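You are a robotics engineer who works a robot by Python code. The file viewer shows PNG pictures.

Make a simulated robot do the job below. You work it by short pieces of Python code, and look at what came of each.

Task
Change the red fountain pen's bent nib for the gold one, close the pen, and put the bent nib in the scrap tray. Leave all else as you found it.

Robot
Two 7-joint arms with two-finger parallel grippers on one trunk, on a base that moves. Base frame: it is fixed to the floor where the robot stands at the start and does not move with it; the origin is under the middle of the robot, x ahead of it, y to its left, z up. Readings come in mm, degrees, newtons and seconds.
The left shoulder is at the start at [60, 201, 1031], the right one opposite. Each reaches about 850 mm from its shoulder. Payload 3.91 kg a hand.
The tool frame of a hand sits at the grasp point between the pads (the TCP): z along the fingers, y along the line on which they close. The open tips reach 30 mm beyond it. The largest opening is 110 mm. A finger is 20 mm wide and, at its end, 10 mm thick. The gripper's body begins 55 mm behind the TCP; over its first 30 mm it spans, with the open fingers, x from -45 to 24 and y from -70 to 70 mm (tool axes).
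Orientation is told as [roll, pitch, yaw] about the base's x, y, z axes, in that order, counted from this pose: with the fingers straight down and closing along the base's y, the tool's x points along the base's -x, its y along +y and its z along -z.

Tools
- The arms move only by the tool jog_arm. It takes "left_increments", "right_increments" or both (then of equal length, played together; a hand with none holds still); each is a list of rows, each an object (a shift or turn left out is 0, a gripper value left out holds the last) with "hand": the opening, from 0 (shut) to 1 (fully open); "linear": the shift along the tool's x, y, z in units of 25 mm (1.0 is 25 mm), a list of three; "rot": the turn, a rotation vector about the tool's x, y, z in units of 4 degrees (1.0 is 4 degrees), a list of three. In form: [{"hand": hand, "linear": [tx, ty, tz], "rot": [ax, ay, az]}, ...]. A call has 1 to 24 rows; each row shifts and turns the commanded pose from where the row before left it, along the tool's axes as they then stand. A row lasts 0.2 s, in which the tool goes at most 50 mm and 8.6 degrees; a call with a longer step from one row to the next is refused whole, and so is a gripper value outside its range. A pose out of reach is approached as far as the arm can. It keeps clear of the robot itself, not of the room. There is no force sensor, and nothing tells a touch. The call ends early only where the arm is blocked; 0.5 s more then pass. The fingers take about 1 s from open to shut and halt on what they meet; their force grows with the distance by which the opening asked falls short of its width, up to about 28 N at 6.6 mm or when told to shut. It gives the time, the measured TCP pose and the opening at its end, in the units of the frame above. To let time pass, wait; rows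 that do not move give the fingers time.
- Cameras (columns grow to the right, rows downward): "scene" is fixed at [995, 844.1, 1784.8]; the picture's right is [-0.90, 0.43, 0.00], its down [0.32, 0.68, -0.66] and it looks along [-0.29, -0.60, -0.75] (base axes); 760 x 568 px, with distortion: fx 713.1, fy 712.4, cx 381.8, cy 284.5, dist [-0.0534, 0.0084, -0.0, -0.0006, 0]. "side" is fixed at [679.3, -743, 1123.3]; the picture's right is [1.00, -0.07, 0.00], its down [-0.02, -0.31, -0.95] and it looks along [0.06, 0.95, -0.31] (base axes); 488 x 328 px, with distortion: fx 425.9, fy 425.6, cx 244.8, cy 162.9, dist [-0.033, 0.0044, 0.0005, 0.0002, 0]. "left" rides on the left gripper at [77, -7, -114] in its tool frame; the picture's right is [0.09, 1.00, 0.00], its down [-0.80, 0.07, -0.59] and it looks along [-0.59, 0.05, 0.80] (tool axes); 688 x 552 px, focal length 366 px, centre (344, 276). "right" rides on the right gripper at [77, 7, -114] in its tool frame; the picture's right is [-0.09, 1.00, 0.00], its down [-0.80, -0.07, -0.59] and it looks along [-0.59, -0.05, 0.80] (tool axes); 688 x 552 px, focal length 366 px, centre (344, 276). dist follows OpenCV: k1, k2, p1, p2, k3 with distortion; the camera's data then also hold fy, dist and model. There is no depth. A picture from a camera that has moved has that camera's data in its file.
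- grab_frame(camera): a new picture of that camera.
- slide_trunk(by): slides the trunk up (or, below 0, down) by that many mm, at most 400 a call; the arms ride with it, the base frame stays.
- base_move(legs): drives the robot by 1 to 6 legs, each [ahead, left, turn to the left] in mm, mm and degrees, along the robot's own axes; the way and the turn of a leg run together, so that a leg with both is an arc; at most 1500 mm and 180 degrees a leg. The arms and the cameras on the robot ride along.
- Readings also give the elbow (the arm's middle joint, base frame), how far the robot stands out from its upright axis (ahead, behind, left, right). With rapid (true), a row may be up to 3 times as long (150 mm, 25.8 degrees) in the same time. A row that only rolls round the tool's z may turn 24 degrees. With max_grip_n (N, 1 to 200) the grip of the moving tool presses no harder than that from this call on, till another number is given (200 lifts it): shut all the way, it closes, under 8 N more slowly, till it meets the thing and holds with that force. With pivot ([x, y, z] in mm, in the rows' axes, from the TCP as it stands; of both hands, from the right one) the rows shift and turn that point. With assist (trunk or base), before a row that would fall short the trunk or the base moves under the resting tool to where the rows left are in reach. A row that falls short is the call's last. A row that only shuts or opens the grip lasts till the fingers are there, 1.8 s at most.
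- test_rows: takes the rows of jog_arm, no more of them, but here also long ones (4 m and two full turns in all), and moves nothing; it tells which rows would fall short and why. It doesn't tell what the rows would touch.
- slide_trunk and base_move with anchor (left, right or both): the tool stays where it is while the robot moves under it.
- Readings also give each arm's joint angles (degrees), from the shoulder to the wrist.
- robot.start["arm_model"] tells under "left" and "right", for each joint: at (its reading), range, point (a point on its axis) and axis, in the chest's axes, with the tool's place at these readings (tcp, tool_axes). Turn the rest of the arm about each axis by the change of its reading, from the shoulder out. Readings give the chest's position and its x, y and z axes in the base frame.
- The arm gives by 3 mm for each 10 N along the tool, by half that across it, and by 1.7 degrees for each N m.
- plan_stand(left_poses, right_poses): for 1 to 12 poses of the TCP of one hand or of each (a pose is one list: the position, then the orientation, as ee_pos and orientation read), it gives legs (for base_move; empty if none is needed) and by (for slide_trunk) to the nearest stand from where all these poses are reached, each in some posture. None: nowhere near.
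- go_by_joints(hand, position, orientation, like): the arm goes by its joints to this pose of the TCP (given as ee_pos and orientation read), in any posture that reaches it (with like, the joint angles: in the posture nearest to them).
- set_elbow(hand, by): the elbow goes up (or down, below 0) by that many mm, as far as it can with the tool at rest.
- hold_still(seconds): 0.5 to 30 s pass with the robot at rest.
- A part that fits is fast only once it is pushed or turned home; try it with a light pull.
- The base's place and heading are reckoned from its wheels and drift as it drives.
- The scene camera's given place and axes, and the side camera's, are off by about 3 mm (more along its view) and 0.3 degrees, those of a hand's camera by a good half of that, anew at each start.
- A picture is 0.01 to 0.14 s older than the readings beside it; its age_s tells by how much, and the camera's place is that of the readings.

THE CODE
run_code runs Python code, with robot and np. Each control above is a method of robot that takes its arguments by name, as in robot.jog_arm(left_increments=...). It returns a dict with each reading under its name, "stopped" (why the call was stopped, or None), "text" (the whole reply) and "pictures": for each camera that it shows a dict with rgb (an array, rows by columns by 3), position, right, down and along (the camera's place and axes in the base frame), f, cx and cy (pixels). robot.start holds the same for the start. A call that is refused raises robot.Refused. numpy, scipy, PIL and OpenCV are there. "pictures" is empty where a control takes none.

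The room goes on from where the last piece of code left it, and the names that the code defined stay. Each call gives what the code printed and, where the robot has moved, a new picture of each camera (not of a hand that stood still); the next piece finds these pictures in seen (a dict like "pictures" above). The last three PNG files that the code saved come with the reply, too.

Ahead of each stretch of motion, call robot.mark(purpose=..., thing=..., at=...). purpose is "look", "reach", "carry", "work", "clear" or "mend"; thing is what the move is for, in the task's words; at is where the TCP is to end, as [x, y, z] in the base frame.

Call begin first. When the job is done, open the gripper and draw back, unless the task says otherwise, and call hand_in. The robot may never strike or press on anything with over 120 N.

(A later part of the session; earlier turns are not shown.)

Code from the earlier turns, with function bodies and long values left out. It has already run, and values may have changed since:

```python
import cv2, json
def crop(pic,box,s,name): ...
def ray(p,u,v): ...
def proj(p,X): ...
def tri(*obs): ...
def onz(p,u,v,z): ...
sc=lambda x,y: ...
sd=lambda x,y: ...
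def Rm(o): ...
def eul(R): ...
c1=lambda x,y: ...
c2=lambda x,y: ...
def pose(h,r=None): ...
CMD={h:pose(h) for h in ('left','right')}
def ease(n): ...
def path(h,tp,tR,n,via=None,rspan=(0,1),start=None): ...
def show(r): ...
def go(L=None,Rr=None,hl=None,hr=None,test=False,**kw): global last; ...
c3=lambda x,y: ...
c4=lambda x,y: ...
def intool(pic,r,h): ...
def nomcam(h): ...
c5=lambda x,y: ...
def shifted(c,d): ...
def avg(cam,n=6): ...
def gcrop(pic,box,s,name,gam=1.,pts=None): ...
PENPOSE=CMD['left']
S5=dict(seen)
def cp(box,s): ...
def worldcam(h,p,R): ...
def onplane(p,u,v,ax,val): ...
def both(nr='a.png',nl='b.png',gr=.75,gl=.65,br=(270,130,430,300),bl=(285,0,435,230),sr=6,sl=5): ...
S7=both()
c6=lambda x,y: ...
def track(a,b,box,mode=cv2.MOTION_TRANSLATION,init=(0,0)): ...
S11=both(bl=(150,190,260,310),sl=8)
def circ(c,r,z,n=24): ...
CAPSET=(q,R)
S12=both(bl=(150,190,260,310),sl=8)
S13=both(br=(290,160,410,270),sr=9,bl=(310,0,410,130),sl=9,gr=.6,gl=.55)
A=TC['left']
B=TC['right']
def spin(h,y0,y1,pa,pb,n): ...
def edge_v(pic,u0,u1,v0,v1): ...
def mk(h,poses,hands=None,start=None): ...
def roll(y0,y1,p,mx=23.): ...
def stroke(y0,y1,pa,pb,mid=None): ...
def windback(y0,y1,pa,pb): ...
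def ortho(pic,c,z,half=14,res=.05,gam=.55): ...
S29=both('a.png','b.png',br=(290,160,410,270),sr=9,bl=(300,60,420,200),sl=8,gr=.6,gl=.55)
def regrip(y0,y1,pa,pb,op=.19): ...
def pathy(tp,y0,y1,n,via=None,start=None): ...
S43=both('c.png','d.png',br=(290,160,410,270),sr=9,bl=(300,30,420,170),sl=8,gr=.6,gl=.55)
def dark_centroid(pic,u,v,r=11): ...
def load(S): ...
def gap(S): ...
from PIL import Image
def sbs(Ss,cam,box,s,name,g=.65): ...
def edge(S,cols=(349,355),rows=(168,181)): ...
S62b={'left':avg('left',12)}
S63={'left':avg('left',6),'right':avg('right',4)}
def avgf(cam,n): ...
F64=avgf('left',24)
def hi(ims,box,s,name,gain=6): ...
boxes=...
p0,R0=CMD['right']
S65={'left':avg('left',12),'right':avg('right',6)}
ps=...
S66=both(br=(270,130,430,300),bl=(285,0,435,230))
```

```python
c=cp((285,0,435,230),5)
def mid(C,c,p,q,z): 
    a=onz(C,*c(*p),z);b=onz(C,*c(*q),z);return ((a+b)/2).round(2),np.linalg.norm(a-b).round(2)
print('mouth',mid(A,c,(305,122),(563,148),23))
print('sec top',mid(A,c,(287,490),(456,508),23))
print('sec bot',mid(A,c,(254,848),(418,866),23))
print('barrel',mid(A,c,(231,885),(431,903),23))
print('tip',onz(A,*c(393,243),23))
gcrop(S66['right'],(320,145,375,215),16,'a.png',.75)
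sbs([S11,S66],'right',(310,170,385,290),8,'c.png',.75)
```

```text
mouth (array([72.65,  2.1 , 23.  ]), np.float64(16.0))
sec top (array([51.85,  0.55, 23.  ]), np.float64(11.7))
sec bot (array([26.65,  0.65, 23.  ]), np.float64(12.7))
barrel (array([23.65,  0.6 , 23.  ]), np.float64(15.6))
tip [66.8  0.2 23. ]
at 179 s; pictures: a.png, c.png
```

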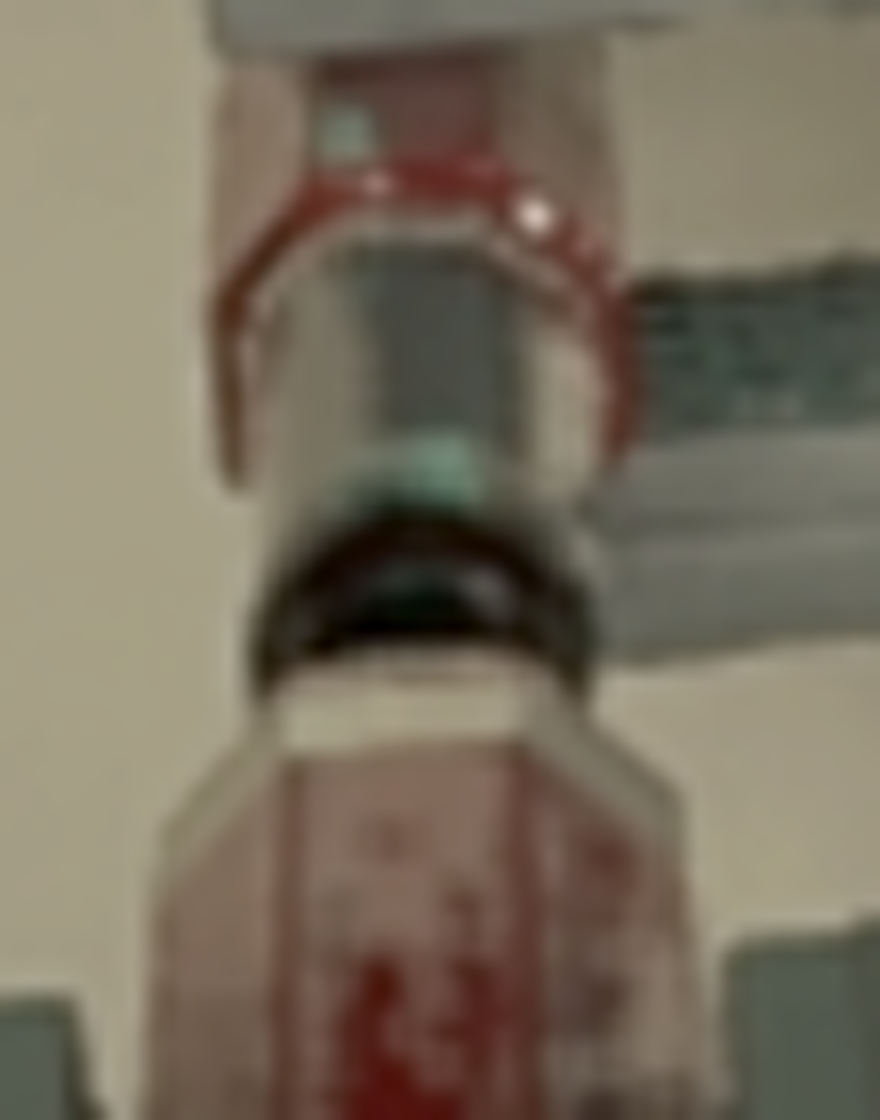

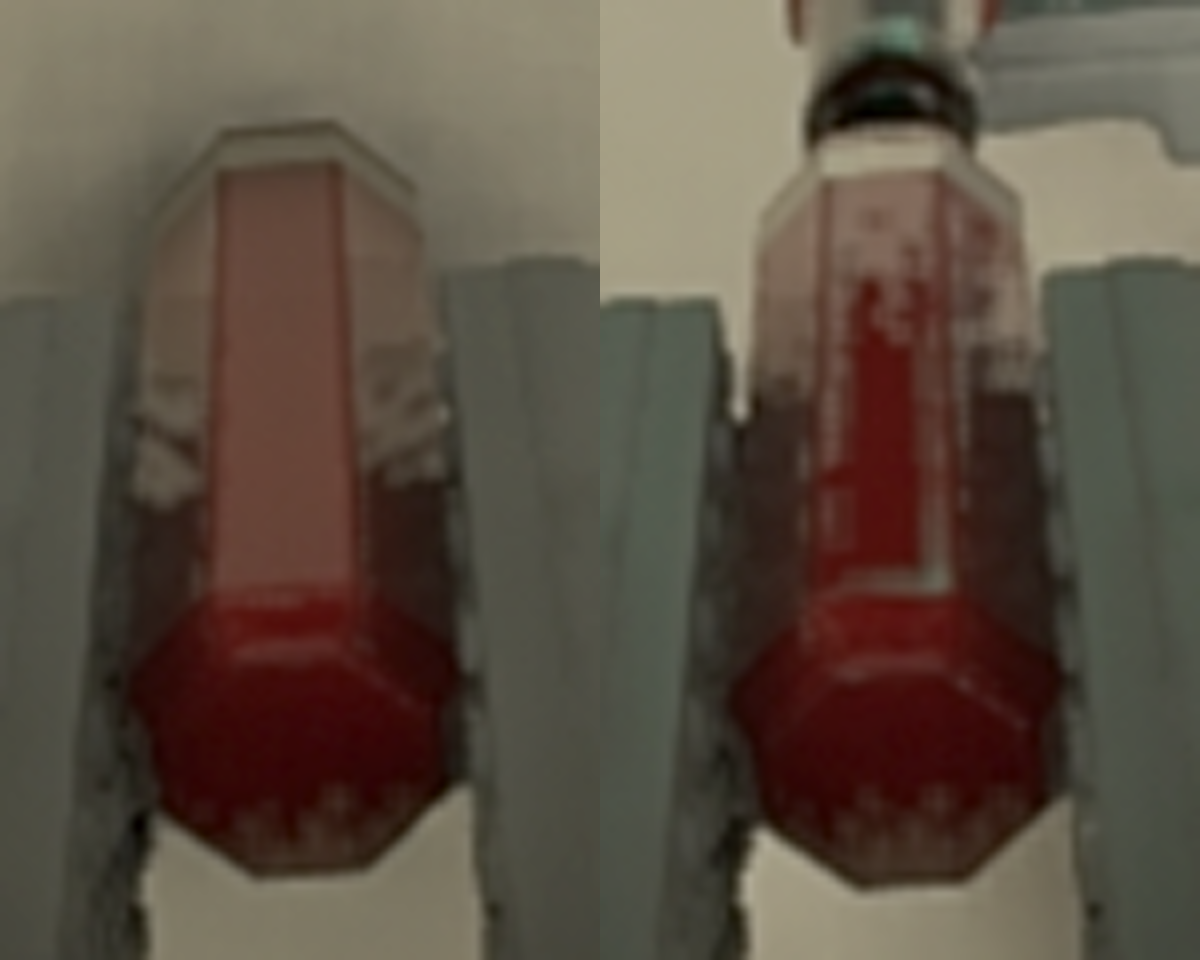

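```python
c2=cp((320,145,375,215),16)
print('cap mouth',mid(B,c2,(162,835),(686,795),50.5))
print('cap facet',mid(B,c2,(288,765),(522,745),47))
print('sec top',mid(B,c2,(252,680),(596,655),73.5))
print('barrel',mid(B,c2,(213,400),(642,370),101.))
print('sec top near edge',onz(B,*c2(420,505),73.5),'cap near edge',onz(B,*c2(400,648),52.7),'barrel near',onz(B,*c2(410,160),101.))
```

```text
cap mouth (array([ 4.05,  1.3 , 50.5 ]), np.float64(15.8))
cap facet (array([ 7.5,  1. , 47. ]), np.float64(6.8))
sec top (array([-0.85,  1.  , 73.5 ]), np.float64(11.6))
barrel (array([ -1.25,   1.15, 101.  ]), np.float64(16.1))
sec top near edge [ 4.8  1.3 73.5] cap near edge [ 8.5  1.  52.7] barrel near [  7.2   1.3 101. ]
at 179 s; pictures: none, as the robot has not moved
```

```python
robot.mark(purpose="work",thing="cap of the red pen",at=[664.3,92.4,987.5])
r=go(Rr=path('right',[664.3,92.4,987.5],None,5,via=[[664.3,92.4,1001]]))
S67=both(br=(320,145,375,215),sr=16,bl=(285,0,435,230))
```

```text
t 180.4 stopped None
left [660.  113.8 880.8] [-98.1, 89.9, -8.0] w 15.2 err [-0.  -0.2  0.8] [-0.01 -0.1   0.1 ] q [45.0, 64.2, 33.5, 105.0, 41.2, 55.6, 33.6]
right [661.7  93.  987.6] [-0.1, -0.1, 0.2] w 15.8 err [-2.6  0.6  0.1] [-0.1 -0.1  0.2] q [-31.4, 40.8, 11.8, 87.7, -24.7, 68.0, 53.5]
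at 180 s; pictures: scene, right, side, a.png, b.png
```

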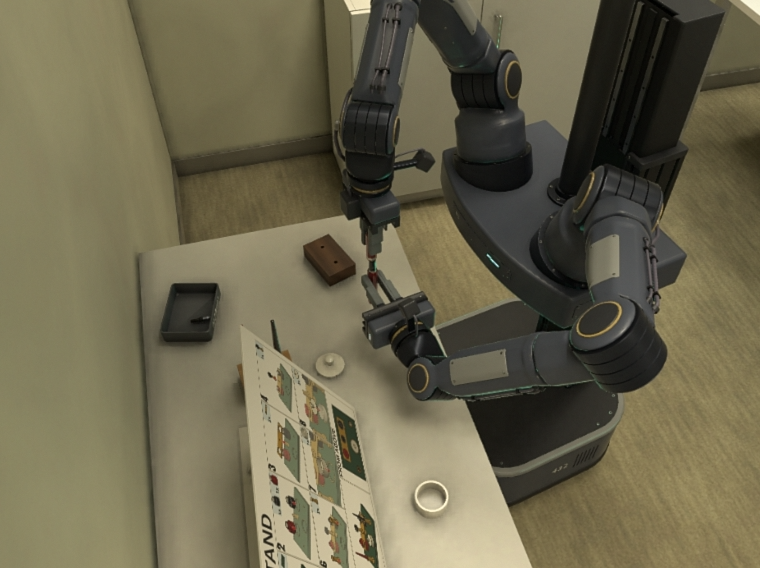

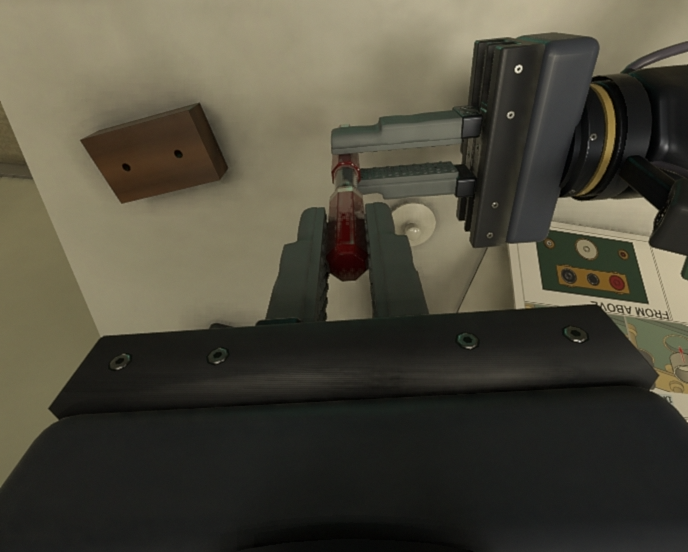

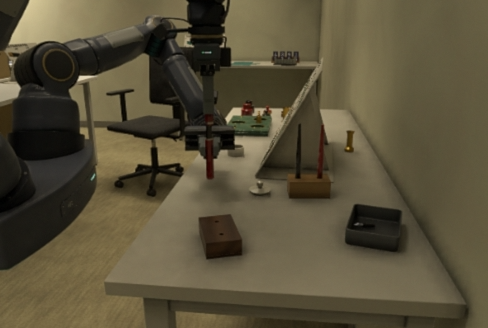

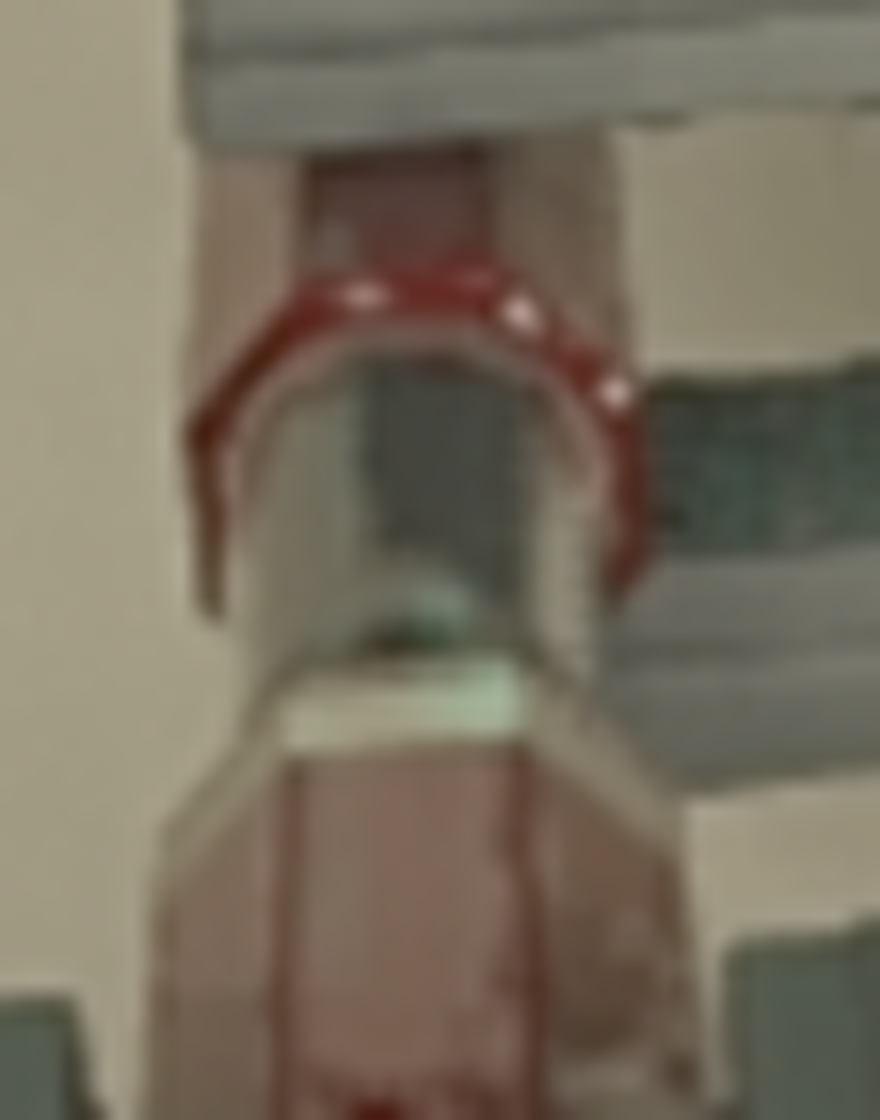

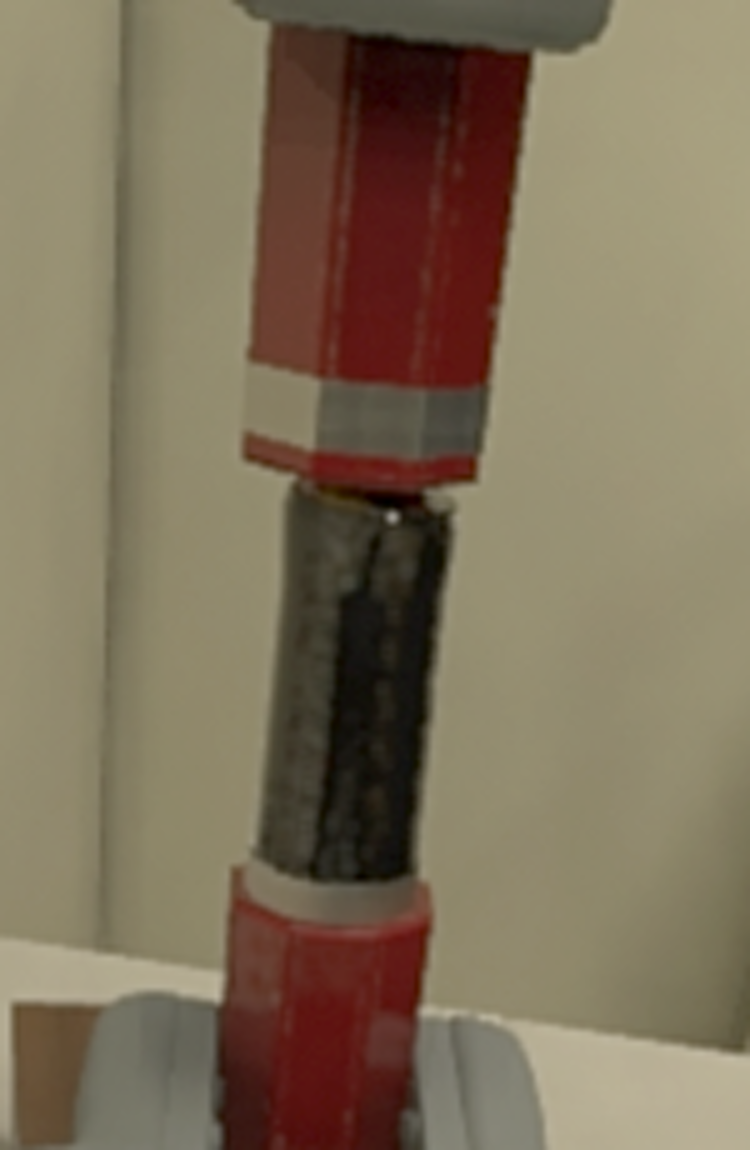

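```python
print('mouth',mid(A,c,(243,459),(477,481),20))
print('cap upper',mid(A,c,(271,30),(532,55),20))
print('front mouth edge',onz(A,*c(360,485),15))
print('barrel in right',mid(B,c2,(192,520),(652,490),83.))
print('cap mouth',mid(B,c2,(162,835),(686,795),50.5), load(S67))
```

```text
mouth (array([54.1, -0.6, 20. ]), np.float64(15.6))
cap upper (array([77.1 , -0.65, 20.  ]), np.float64(15.5))
front mouth edge [54.1 -0.7 15. ]
barrel in right (array([ 1.1,  1.1, 83. ]), np.float64(16.0))
cap mouth (array([ 4.05,  1.3 , 50.5 ]), np.float64(15.8)) (array([0.32, 0.58, 1.  ]), array([0.13, 1.56, 0.99]))
at 180 s; pictures: none, as the robot has not moved
```

```python
robot.mark(purpose="work",thing="cap of the red pen",at=[662.9,92.3,982.])
R0=CMD['right'][1]
r=go(Rr=[(np.array(p),R0) for p in ([663.0,92.3,986.8],[662.9,92.3,985],[662.9,92.3,982])])
S68=both(br=(320,145,375,215),sr=16,bl=(285,0,435,230));print(load(S68))
```

```text
t 181.3 stopped None
left [660.1 113.8 880.6] [-63.9, 89.9, 26.3] w 15.2 err [ 0.1 -0.2  0.6] [ 0.04 -0.09  0.2 ] q [45.0, 64.2, 33.5, 105.0, 41.2, 55.5, 33.6]
right [660.3  90.5 983.3] [0.0, 0.0, 0.2] w 15.8 err [-2.6 -1.8  1.3] [0.  0.  0.2] q [-31.2, 41.0, 11.6, 88.3, -24.8, 67.1, 53.6]
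(array([0.41, 0.22, 1.  ]), array([0.3 , 1.39, 1.  ]))
at 181 s; pictures: scene, right, left, side, a.png, b.png
```

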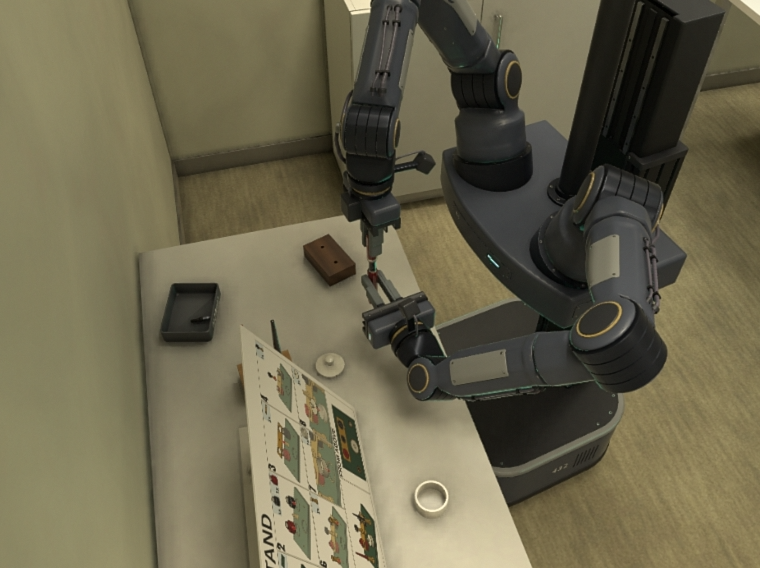

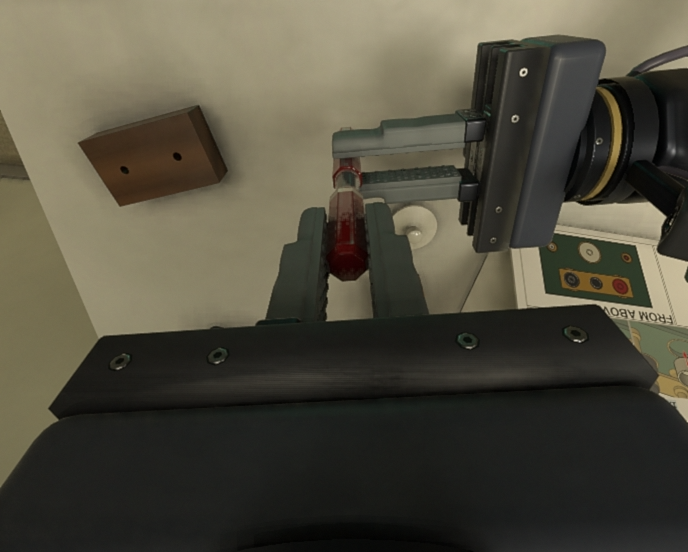

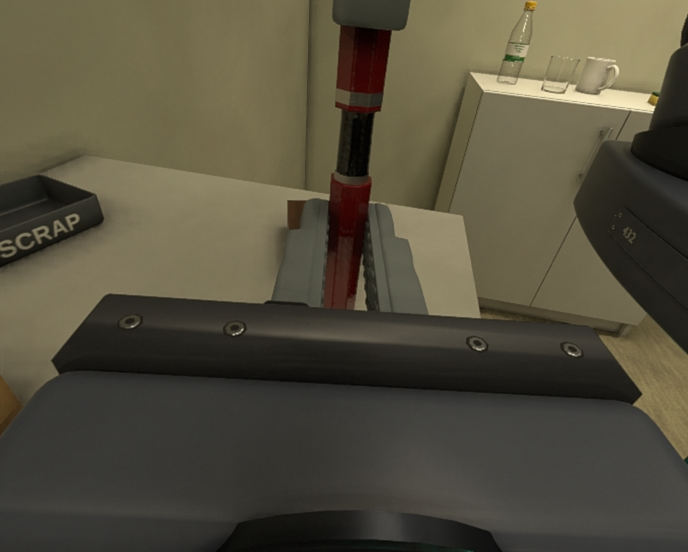

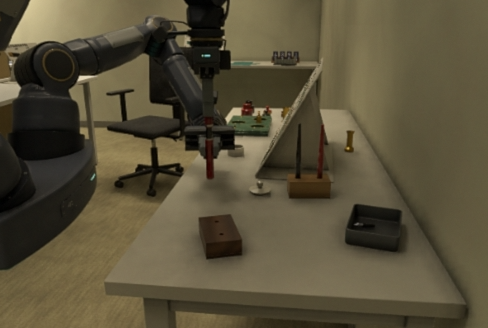

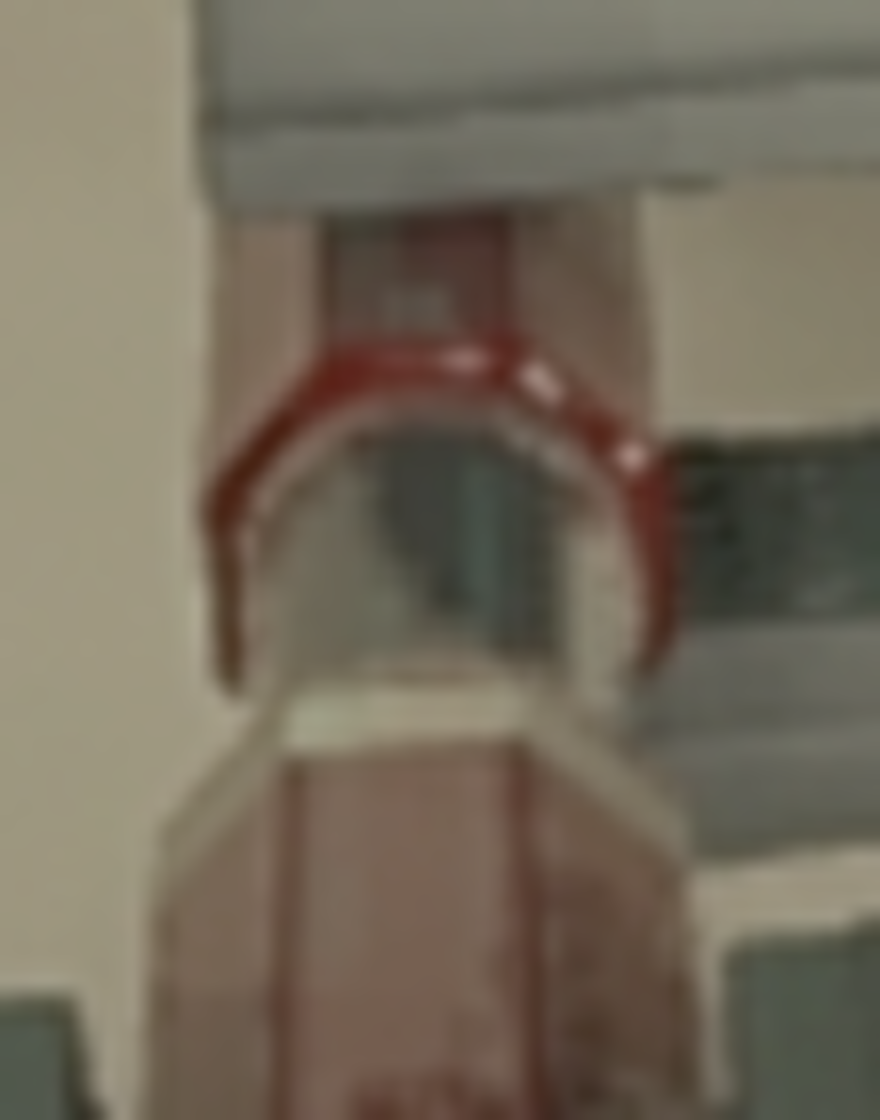

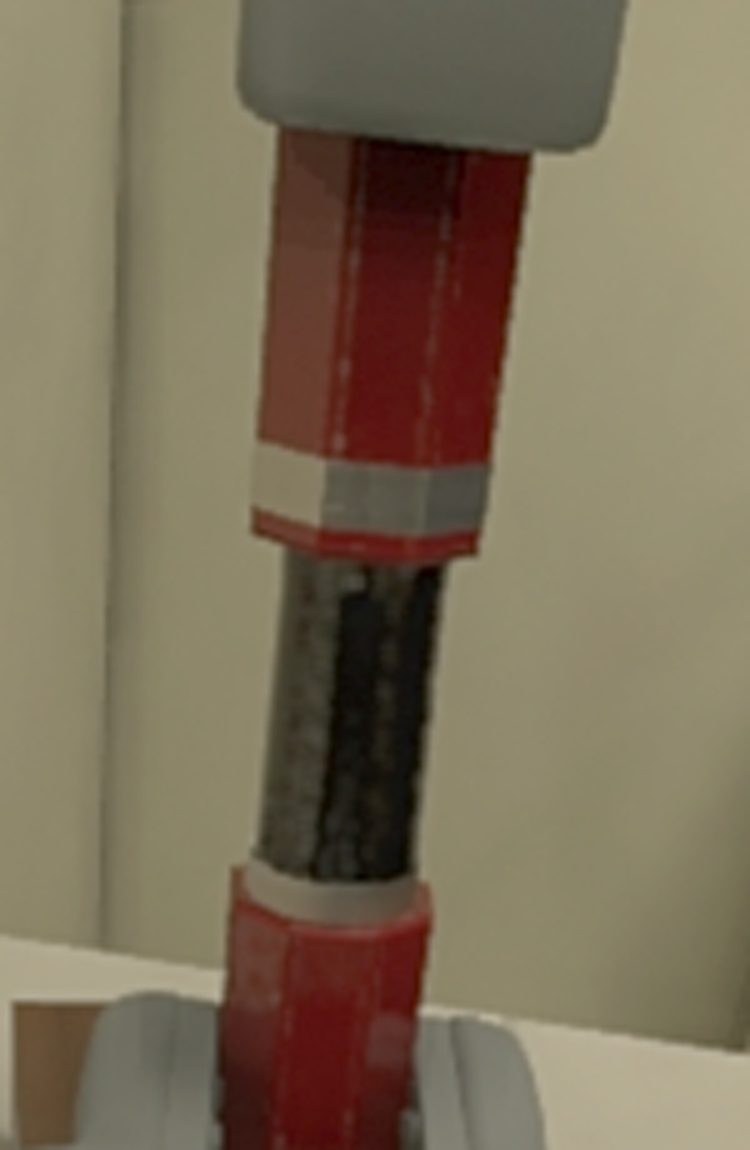

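```python
robot.mark(purpose="work",thing="cap of the red pen",at=[662.8,92.8,955.5])
r=go(Rr=[(np.array([662.8,92.8,z]),R0) for z in (979,974,968.5,964,961,958.8,957,955.5)])
S69=both(br=(320,145,375,215),sr=16,bl=(285,0,435,230));print(load(S69))
sbs([S7,S69],'left',(320,140,385,215),10,'c.png')
```

```text
t 183.2 stopped None
left [660.3 114.1 880.5] [-37.0, 90.0, 53.4] w 15.2 err [0.3 0.1 0.5] [ 0.  -0.   0.4] q [45.1, 64.2, 33.5, 104.9, 41.2, 55.5, 33.6]
right [660.4  93.4 956.7] [-0.1, 0.0, 0.2] w 15.8 err [-2.4  0.6  1.2] [-0.1 -0.   0.2] q [-30.9, 43.1, 10.8, 90.1, -25.7, 63.2, 54.3]
(array([ 1.09, -0.42,  1.  ]), array([0.78, 1.42, 0.99]))
at 183 s; pictures: scene, right, left, side, a.png, b.png, c.png
```

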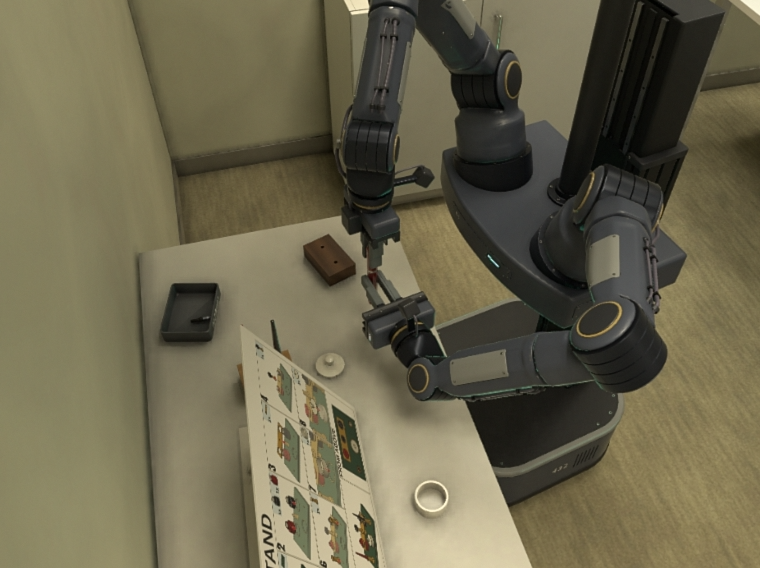

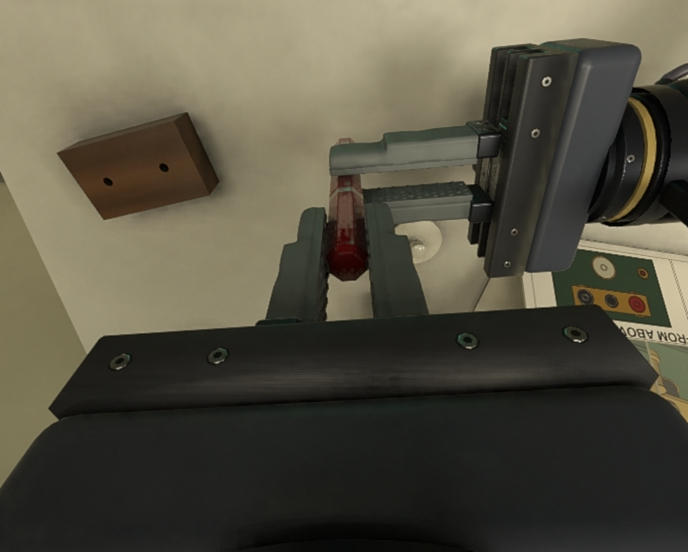

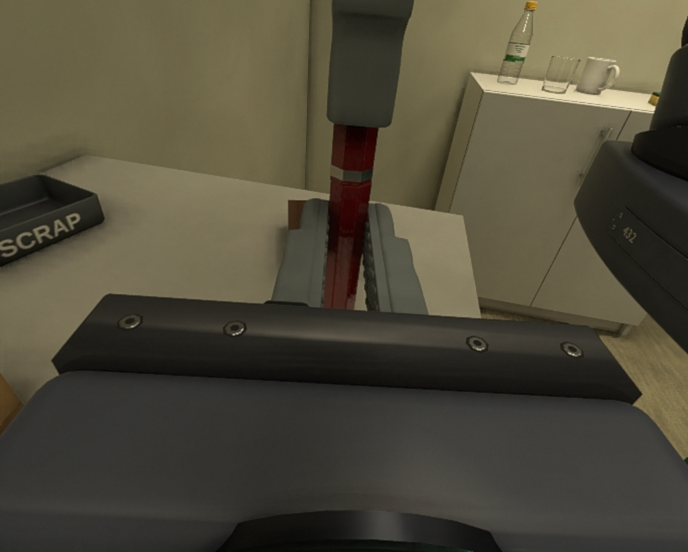

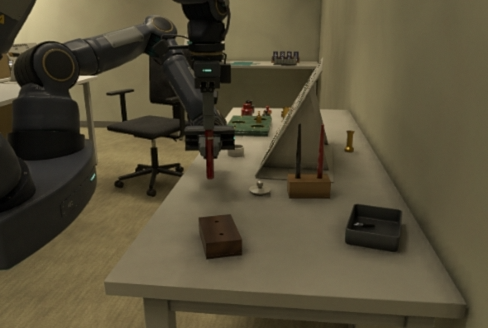

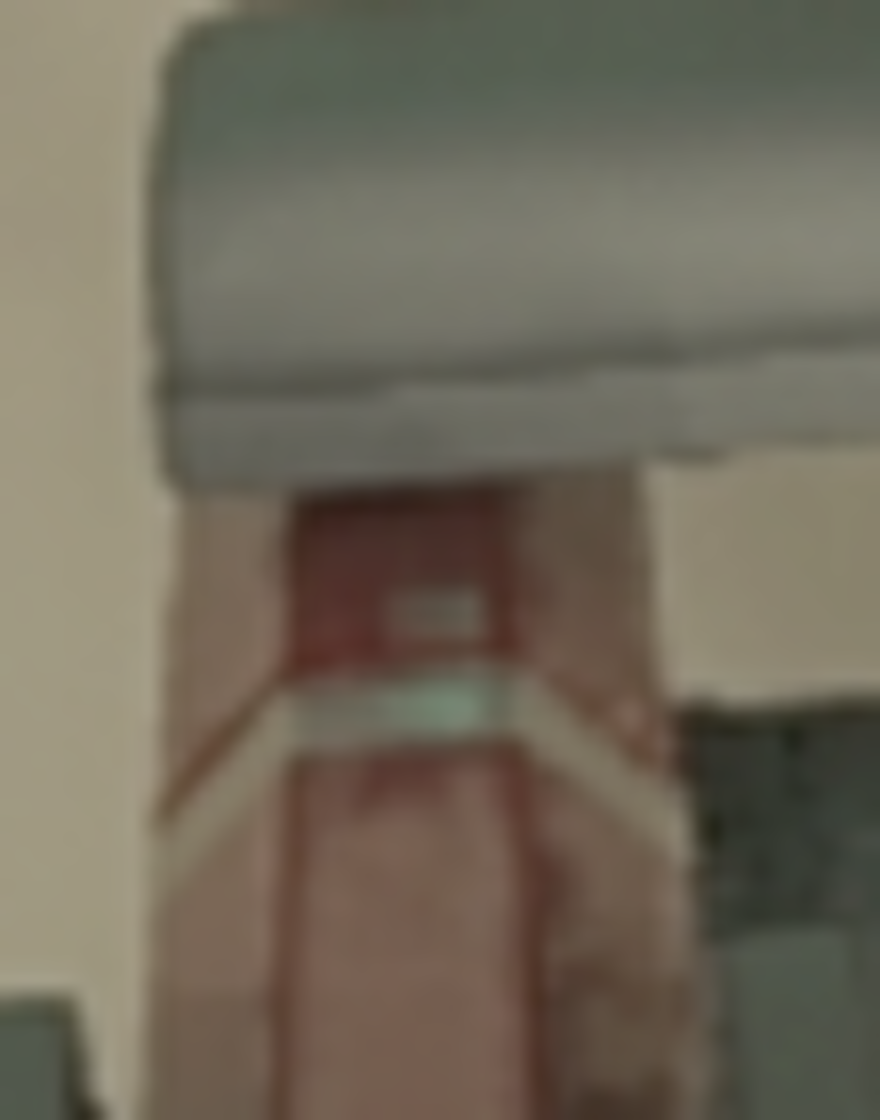

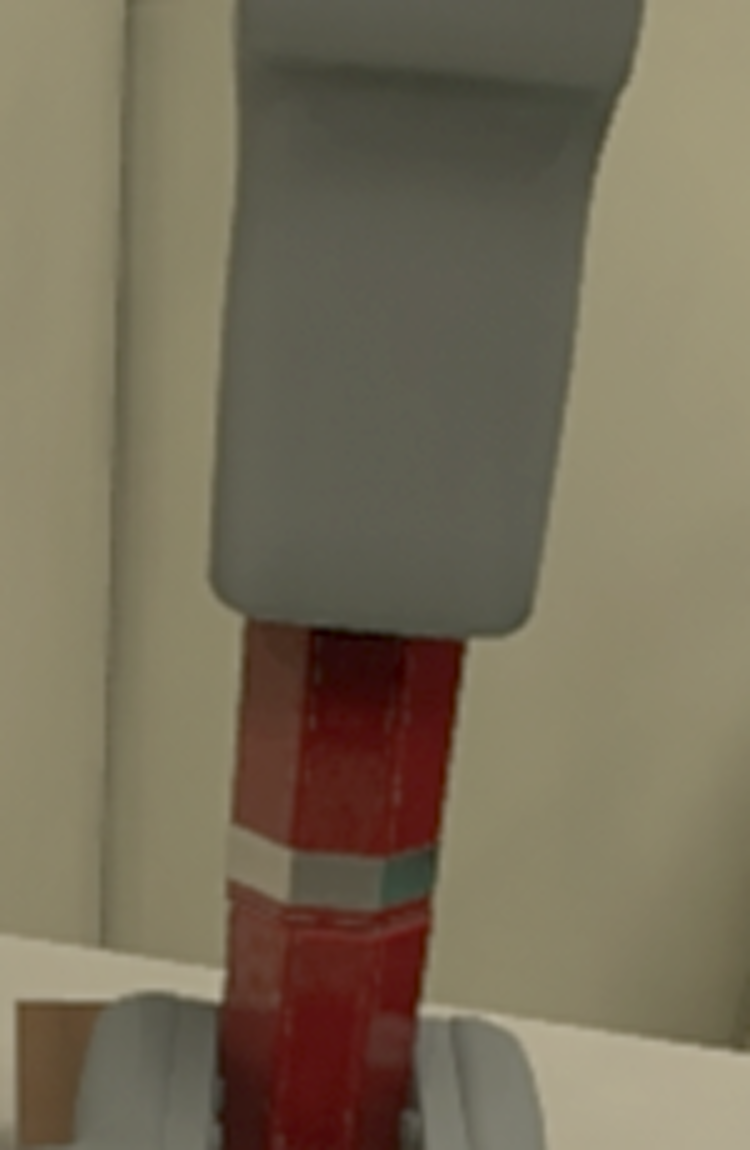

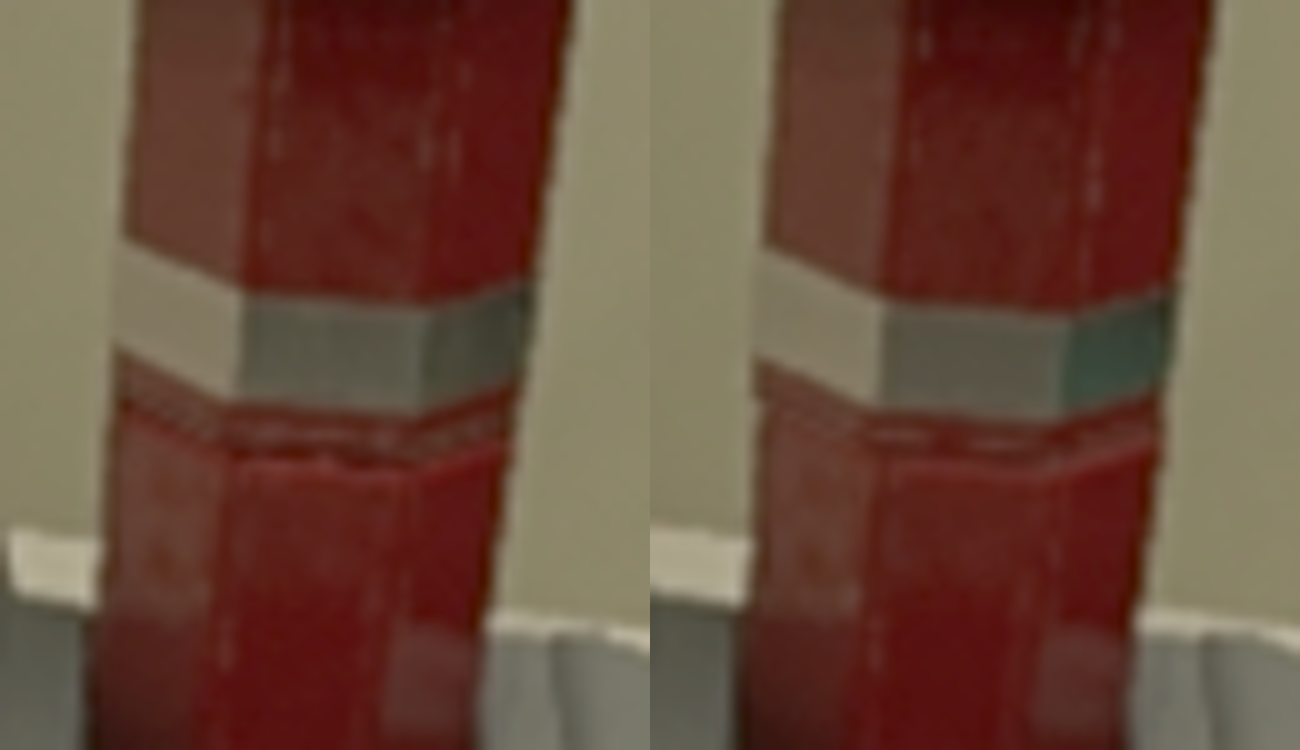

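```python
def capdy(S): return track(S5['left'],S['left'],(328,160,376,182)),track(S5['left'],S['left'],(322,190,378,215))
for k in ['S5','S6','S7','S8','S69']:
    try: print(k,capdy(globals()[k]),load(globals()[k]))
    except Exception as e: print(k,'x')
robot.mark(purpose="work",thing="cap of the red pen",at=[662.8,92.8,951.5])
r=go(Rr=[(np.array([662.8,92.8,z]),R0) for z in (953.3,951.5)])
S70={'left':avg('left',6)};print('pressed',capdy(S70),load(S70))
r=go(Rr=[(np.array([662.8,92.8,z]),R0) for z in (954.5,957.5)])
S71={'left':avg('left',6)};print('eased',capdy(S71),load(S71))
sbs([S5,S69,S70,S71],'left',(322,140,382,215),7,'c.png')
```

```text
S5 (array([-0.02, -0.06,  1.  ]), array([ 0.01, -0.01,  1.  ])) (array([ 0.99, -0.18,  1.  ]), array([0.72, 1.43, 0.99]))
S6 (array([-0.03, -0.02,  1.  ]), array([ 0.04, -0.1 ,  0.99])) (array([ 1.03, -0.26,  1.  ]), array([0.74, 1.46, 0.99]))
S7 (array([-0.  ,  0.09,  1.  ]), array([ 0.05, -0.1 ,  1.  ])) (array([ 1.43, -0.27,  1.  ]), array([0.69, 1.87, 1.  ]))
S8 (array([-3.8 ,  2.8 ,  0.71]), array([ 0.03, -0.05,  1.  ])) (array([ 0.83, -0.21,  1.  ]), array([0.64, 2.17, 1.  ]))
S69 (array([-0.8 ,  0.83,  0.99]), array([ 0.06, -0.2 ,  1.  ])) (array([ 1.09, -0.42,  1.  ]), array([0.78, 1.42, 0.99]))
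t 183.8 stopped None
left [660.8 113.8 877.2] [-16.4, 89.6, 73.8] w 15.2 err [ 0.8 -0.2 -2.8] [ 0.38 -0.11  0.2 ] q [45.0, 64.3, 33.3, 104.9, 41.1, 55.4, 33.5]
right [659.6  92.5 953.8] [0.1, -0.2, 0.3] w 15.8 err [-3.2 -0.3  2.3] [ 0.1 -0.2  0.3] q [-30.9, 43.0, 10.7, 90.6, -25.8, 62.6, 54.5]
pressed (array([-0.65,  0.89,  0.99]), array([ 0.13, -1.63,  0.98])) (array([-0.05, -2.79,  1.  ]), array([ 1.25, -1.37,  1.  ]))
t 184.5 stopped None
left [659.  114.8 880.9] [-144.3, 89.8, -54.2] w 15.2 err [-1.   0.8  0.9] [-0.16 -0.12  0.1 ] q [45.1, 64.2, 33.6, 105.0, 41.2, 55.7, 33.6]
right [659.8  92.8 958.2] [-0.3, -0.1, 0.2] w 15.8 err [-3.   0.   0.7] [-0.3 -0.1  0.2] q [-31.1, 42.9, 10.7, 90.3, -25.7, 63.3, 54.5]
eased (array([ 0.06, -0.12,  1.  ]), array([0.04, 0.1 , 0.99])) (array([0.35, 1.88, 1.  ]), array([-0.58,  2.59,  1.  ]))
at 184 s; pictures: scene, left, side, c.png
```

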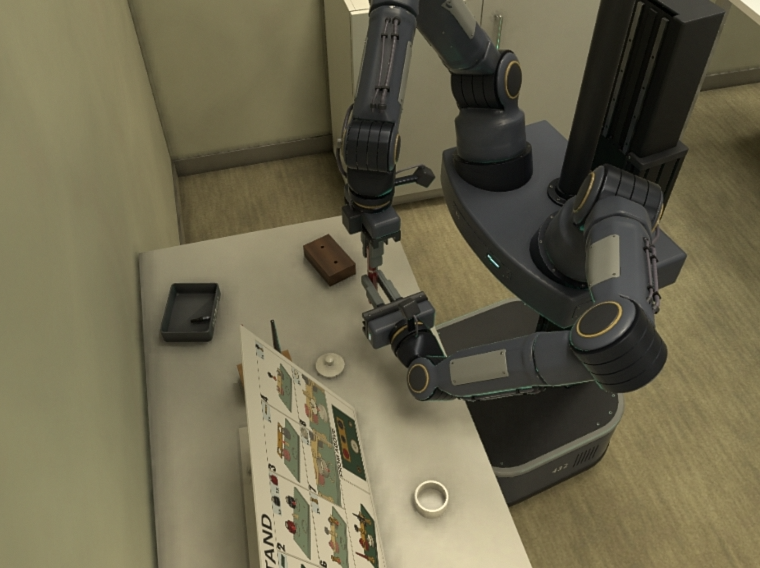

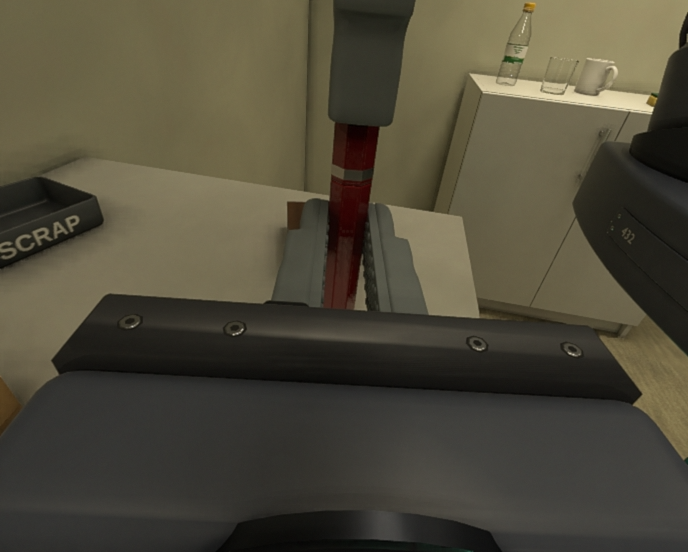

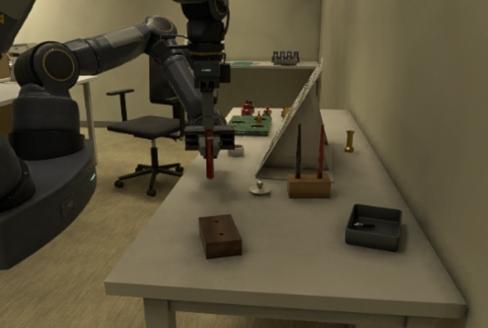

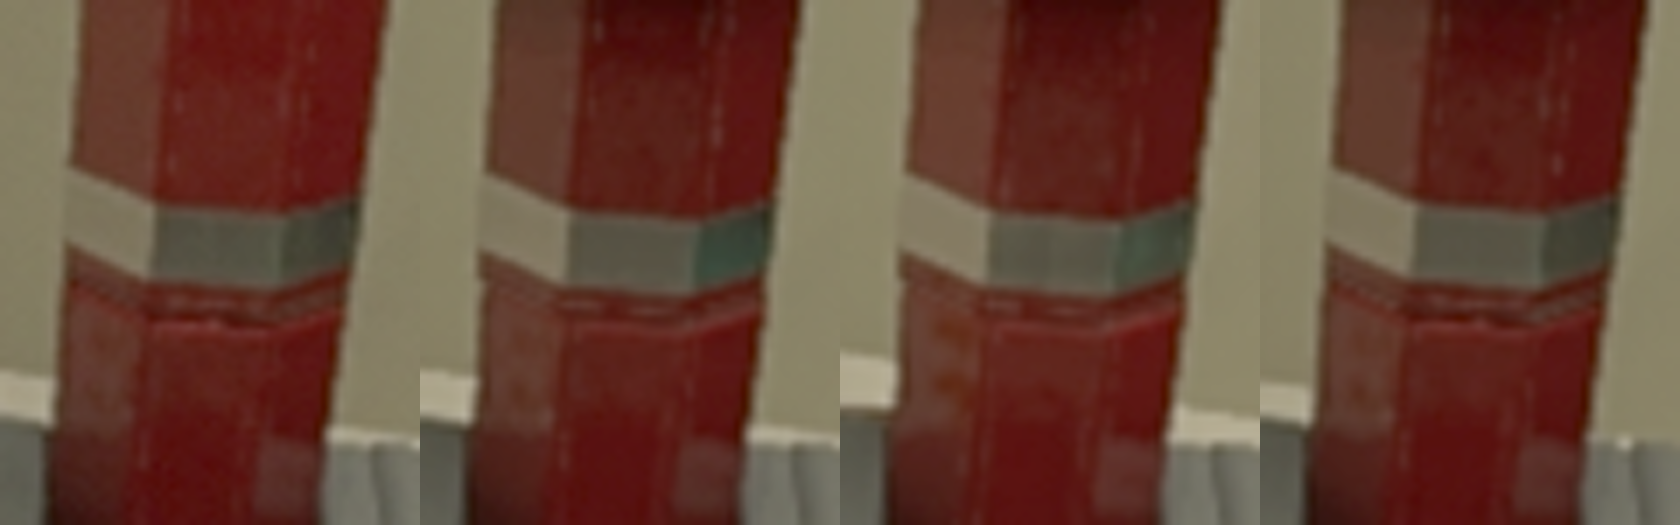

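```python
robot.mark(purpose="work",thing="cap of the red pen",at=[662.8,92.8,958.4])
r=go(Rr=[(np.array([662.8,92.8,958.4]),R0)])
S72={'left':avg('left',6)};print('pull',capdy(S72),load(S72))
sbs([S5,S71,S72],'left',(322,115,382,215),7,'c.png')
```

```text
t 184.9 stopped None
left [658.8 114.8 881.1] [-146.1, 89.9, -55.8] w 15.2 err [-1.2  0.8  1.1] [-0.08 -0.06  0.3 ] q [45.1, 64.2, 33.6, 105.0, 41.2, 55.7, 33.5]
right [659.5  92.9 958.4] [-0.3, -0.1, 0.2] w 15.8 err [-3.3  0.1  0. ] [-0.3 -0.1  0.2] q [-31.2, 42.8, 10.7, 90.3, -25.8, 63.3, 54.5]
pull (array([ 0.08, -0.11,  1.  ]), array([0.04, 0.15, 0.99])) (array([0.25, 2.2 , 1.  ]), array([-0.77,  2.81,  1.  ]))
at 185 s; pictures: scene, side, c.png
```

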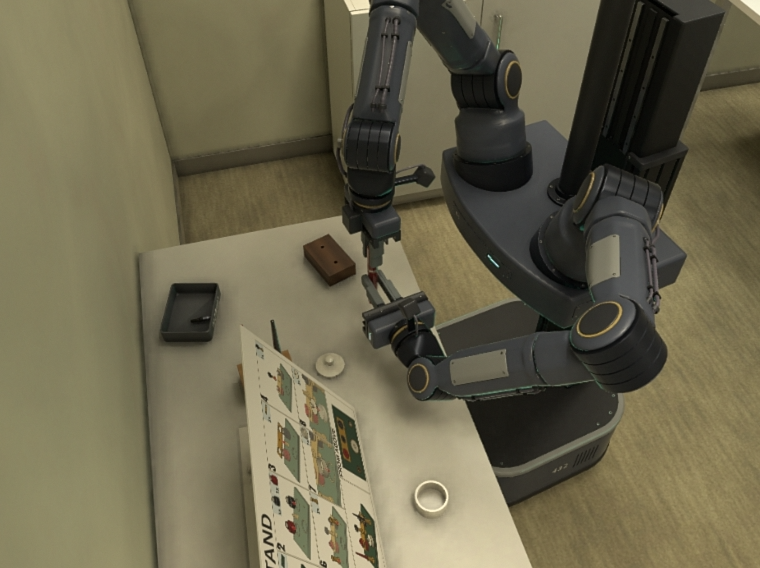

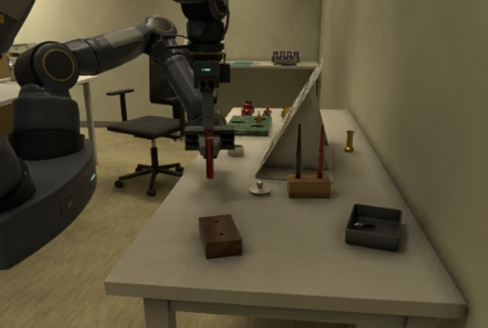

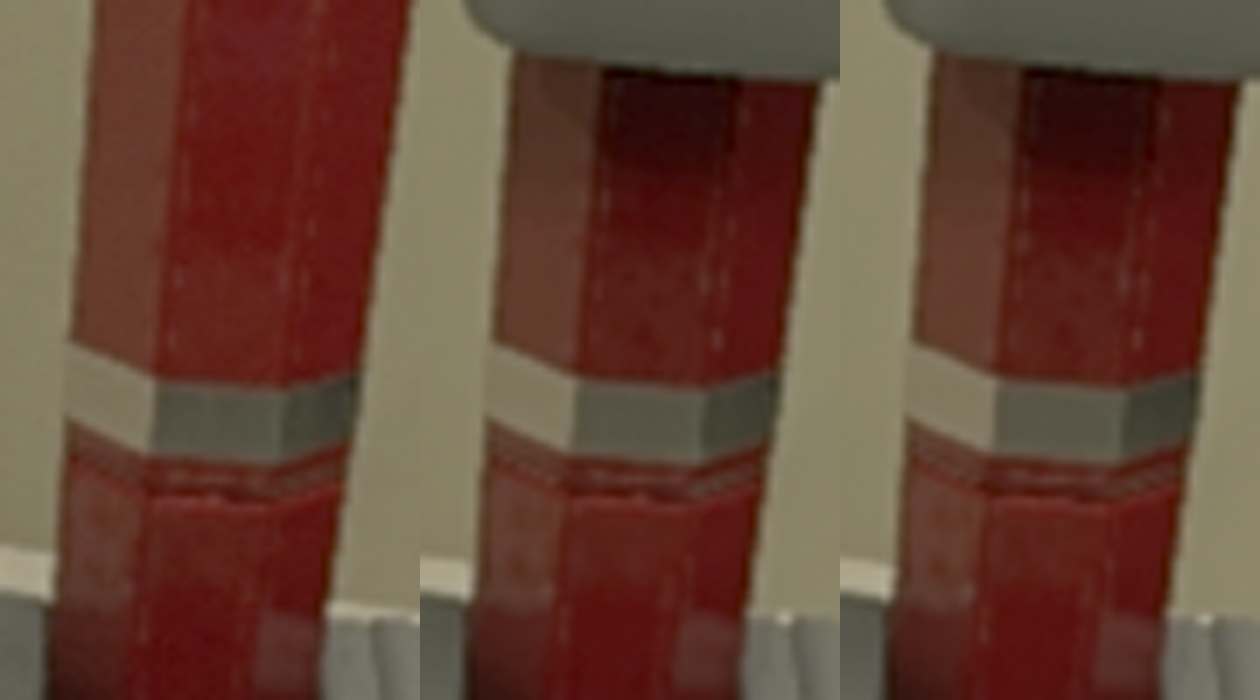

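```python
fw=path('left',CMD['left'][0],CMD['left'][1],17,via=[[677,272,830],[668,200,875]],rspan=(0.12,1),start=PENPOSE)
back=fw[::-1][1:]+[(PENPOSE[0]+[0,0,3.5],PENPOSE[1]),(PENPOSE[0]+[0,0,.5],PENPOSE[1])]
Lp=[CMD['left']]*5+back
pr=(np.array([662.8,92.8,957.5]),R0)
Rp=[pr]+path('right',[630,-10,1030],None,12,via=[[662.8,92.8,985],[661,88,1008]],start=pr)
Rp+=[Rp[-1]]*(len(Lp)-len(Rp))
print(len(Lp));print([p.round(0).tolist() for p,_ in Lp]);print([p.round(0).tolist() for p,_ in Rp[:13]])
go(L=Lp,Rr=Rp,hr=[.33]*len(Rp),test=True)
```

```text
23
[[660.0, 114.0, 880.0], [660.0, 114.0, 880.0], [660.0, 114.0, 880.0], [660.0, 114.0, 880.0], [660.0, 114.0, 880.0], [661.0, 122.0, 880.0], [661.0, 132.0, 880.0], [662.0, 143.0, 879.0], [664.0, 155.0, 879.0], [665.0, 169.0, 878.0], [666.0, 183.0, 877.0], [668.0, 197.0, 875.0], [669.0, 212.0, 873.0], [671.0, 228.0, 867.0], [674.0, 245.0, 859.0], [675.0, 258.0, 849.0], [677.0, 268.0, 839.0], [677.0, 272.0, 829.0], [677.0, 274.0, 819.0], [677.0, 276.0, 808.0], [677.0, 276.0, 797.0], [677.0, 276.0, 792.0], [677.0, 276.0, 790.0]]
[[663.0, 93.0, 958.0], [663.0, 93.0, 966.0], [663.0, 93.0, 976.0], [663.0, 93.0, 990.0], [662.0, 89.0, 1005.0], [660.0, 84.0, 1012.0], [657.0, 75.0, 1018.0], [653.0, 64.0, 1022.0], [648.0, 49.0, 1026.0], [643.0, 33.0, 1028.0], [638.0, 17.0, 1029.0], [634.0, 2.0, 1030.0], [630.0, -10.0, 1030.0]]
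left_increments max step 18.2 7.5
right_increments max step 17.0 0.0
every row is in reach
at 185 s; pictures: scene, side
```

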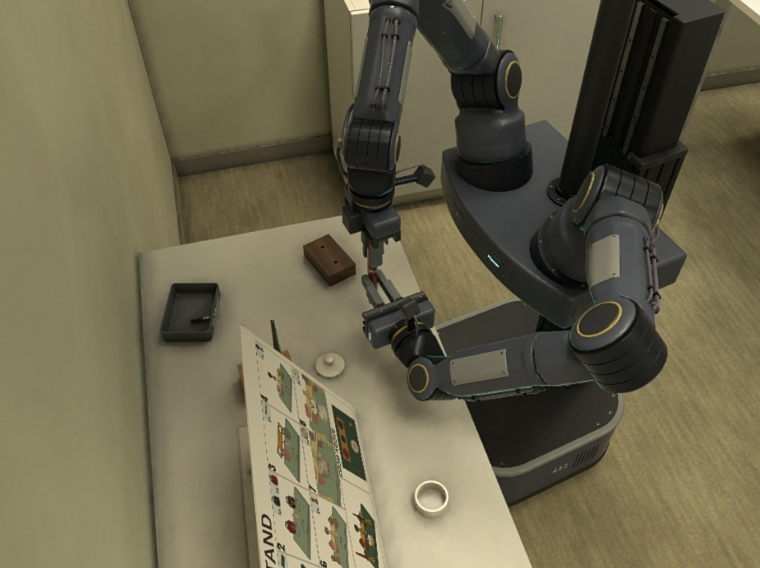

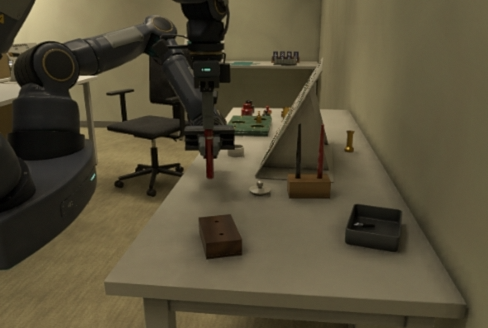

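```python
robot.mark(purpose="clear",thing="cap of the red pen",at=[662.8,92.8,958.4])
r=go(Rr=[CMD['right']],hr=[.33])
assert r['right_gripper_width']>30
robot.mark(purpose="carry",thing="red fountain pen",at=[677.3,276.5,789.5])
Lp2=Lp[1:];Rp2=Rp[1:]
r=go(L=Lp2,Rr=Rp2)
S73={'left':avg('left',4),'side':avg('side',4),'scene':avg('scene',4)}
print(capdy(S73))
```

```text
t 185.6 stopped None
left [660.7 113.3 880.5] [-105.8, 89.9, -15.6] w 15.2 err [ 0.7 -0.7  0.5] [-0.03 -0.1   0.2 ] q [45.1, 64.3, 33.5, 105.0, 41.2, 55.6, 33.5]
right [660.2  92.1 961.1] [0.0, 0.1, 0.2] w 35.7 err [-2.6 -0.7  2.7] [-0.   0.1  0.2] q [-31.0, 42.8, 10.8, 90.0, -25.5, 63.6, 54.2]
t 190.3 stopped None
left [678.9 275.6 790.5] [-0.1, -0.1, 88.5] w 15.2 err [ 1.6 -0.9  1. ] [ 0.1 -0.1 -0.1] q [-7.6, 43.6, -18.4, 108.7, -16.3, 27.7, 97.1]
right [ 629.5  -11.  1030.7] [0.1, 0.1, 0.2] w 35.7 err [-0.5 -1.   0.7] [0.1 0.1 0.2] q [-24.2, 22.8, 10.8, 100.8, -21.9, 70.0, 44.3]
(array([5.06, 0.34, 0.34]), array([ 0.38, 30.64,  0.77]))
at 190 s; pictures: scene, right, left, side
```

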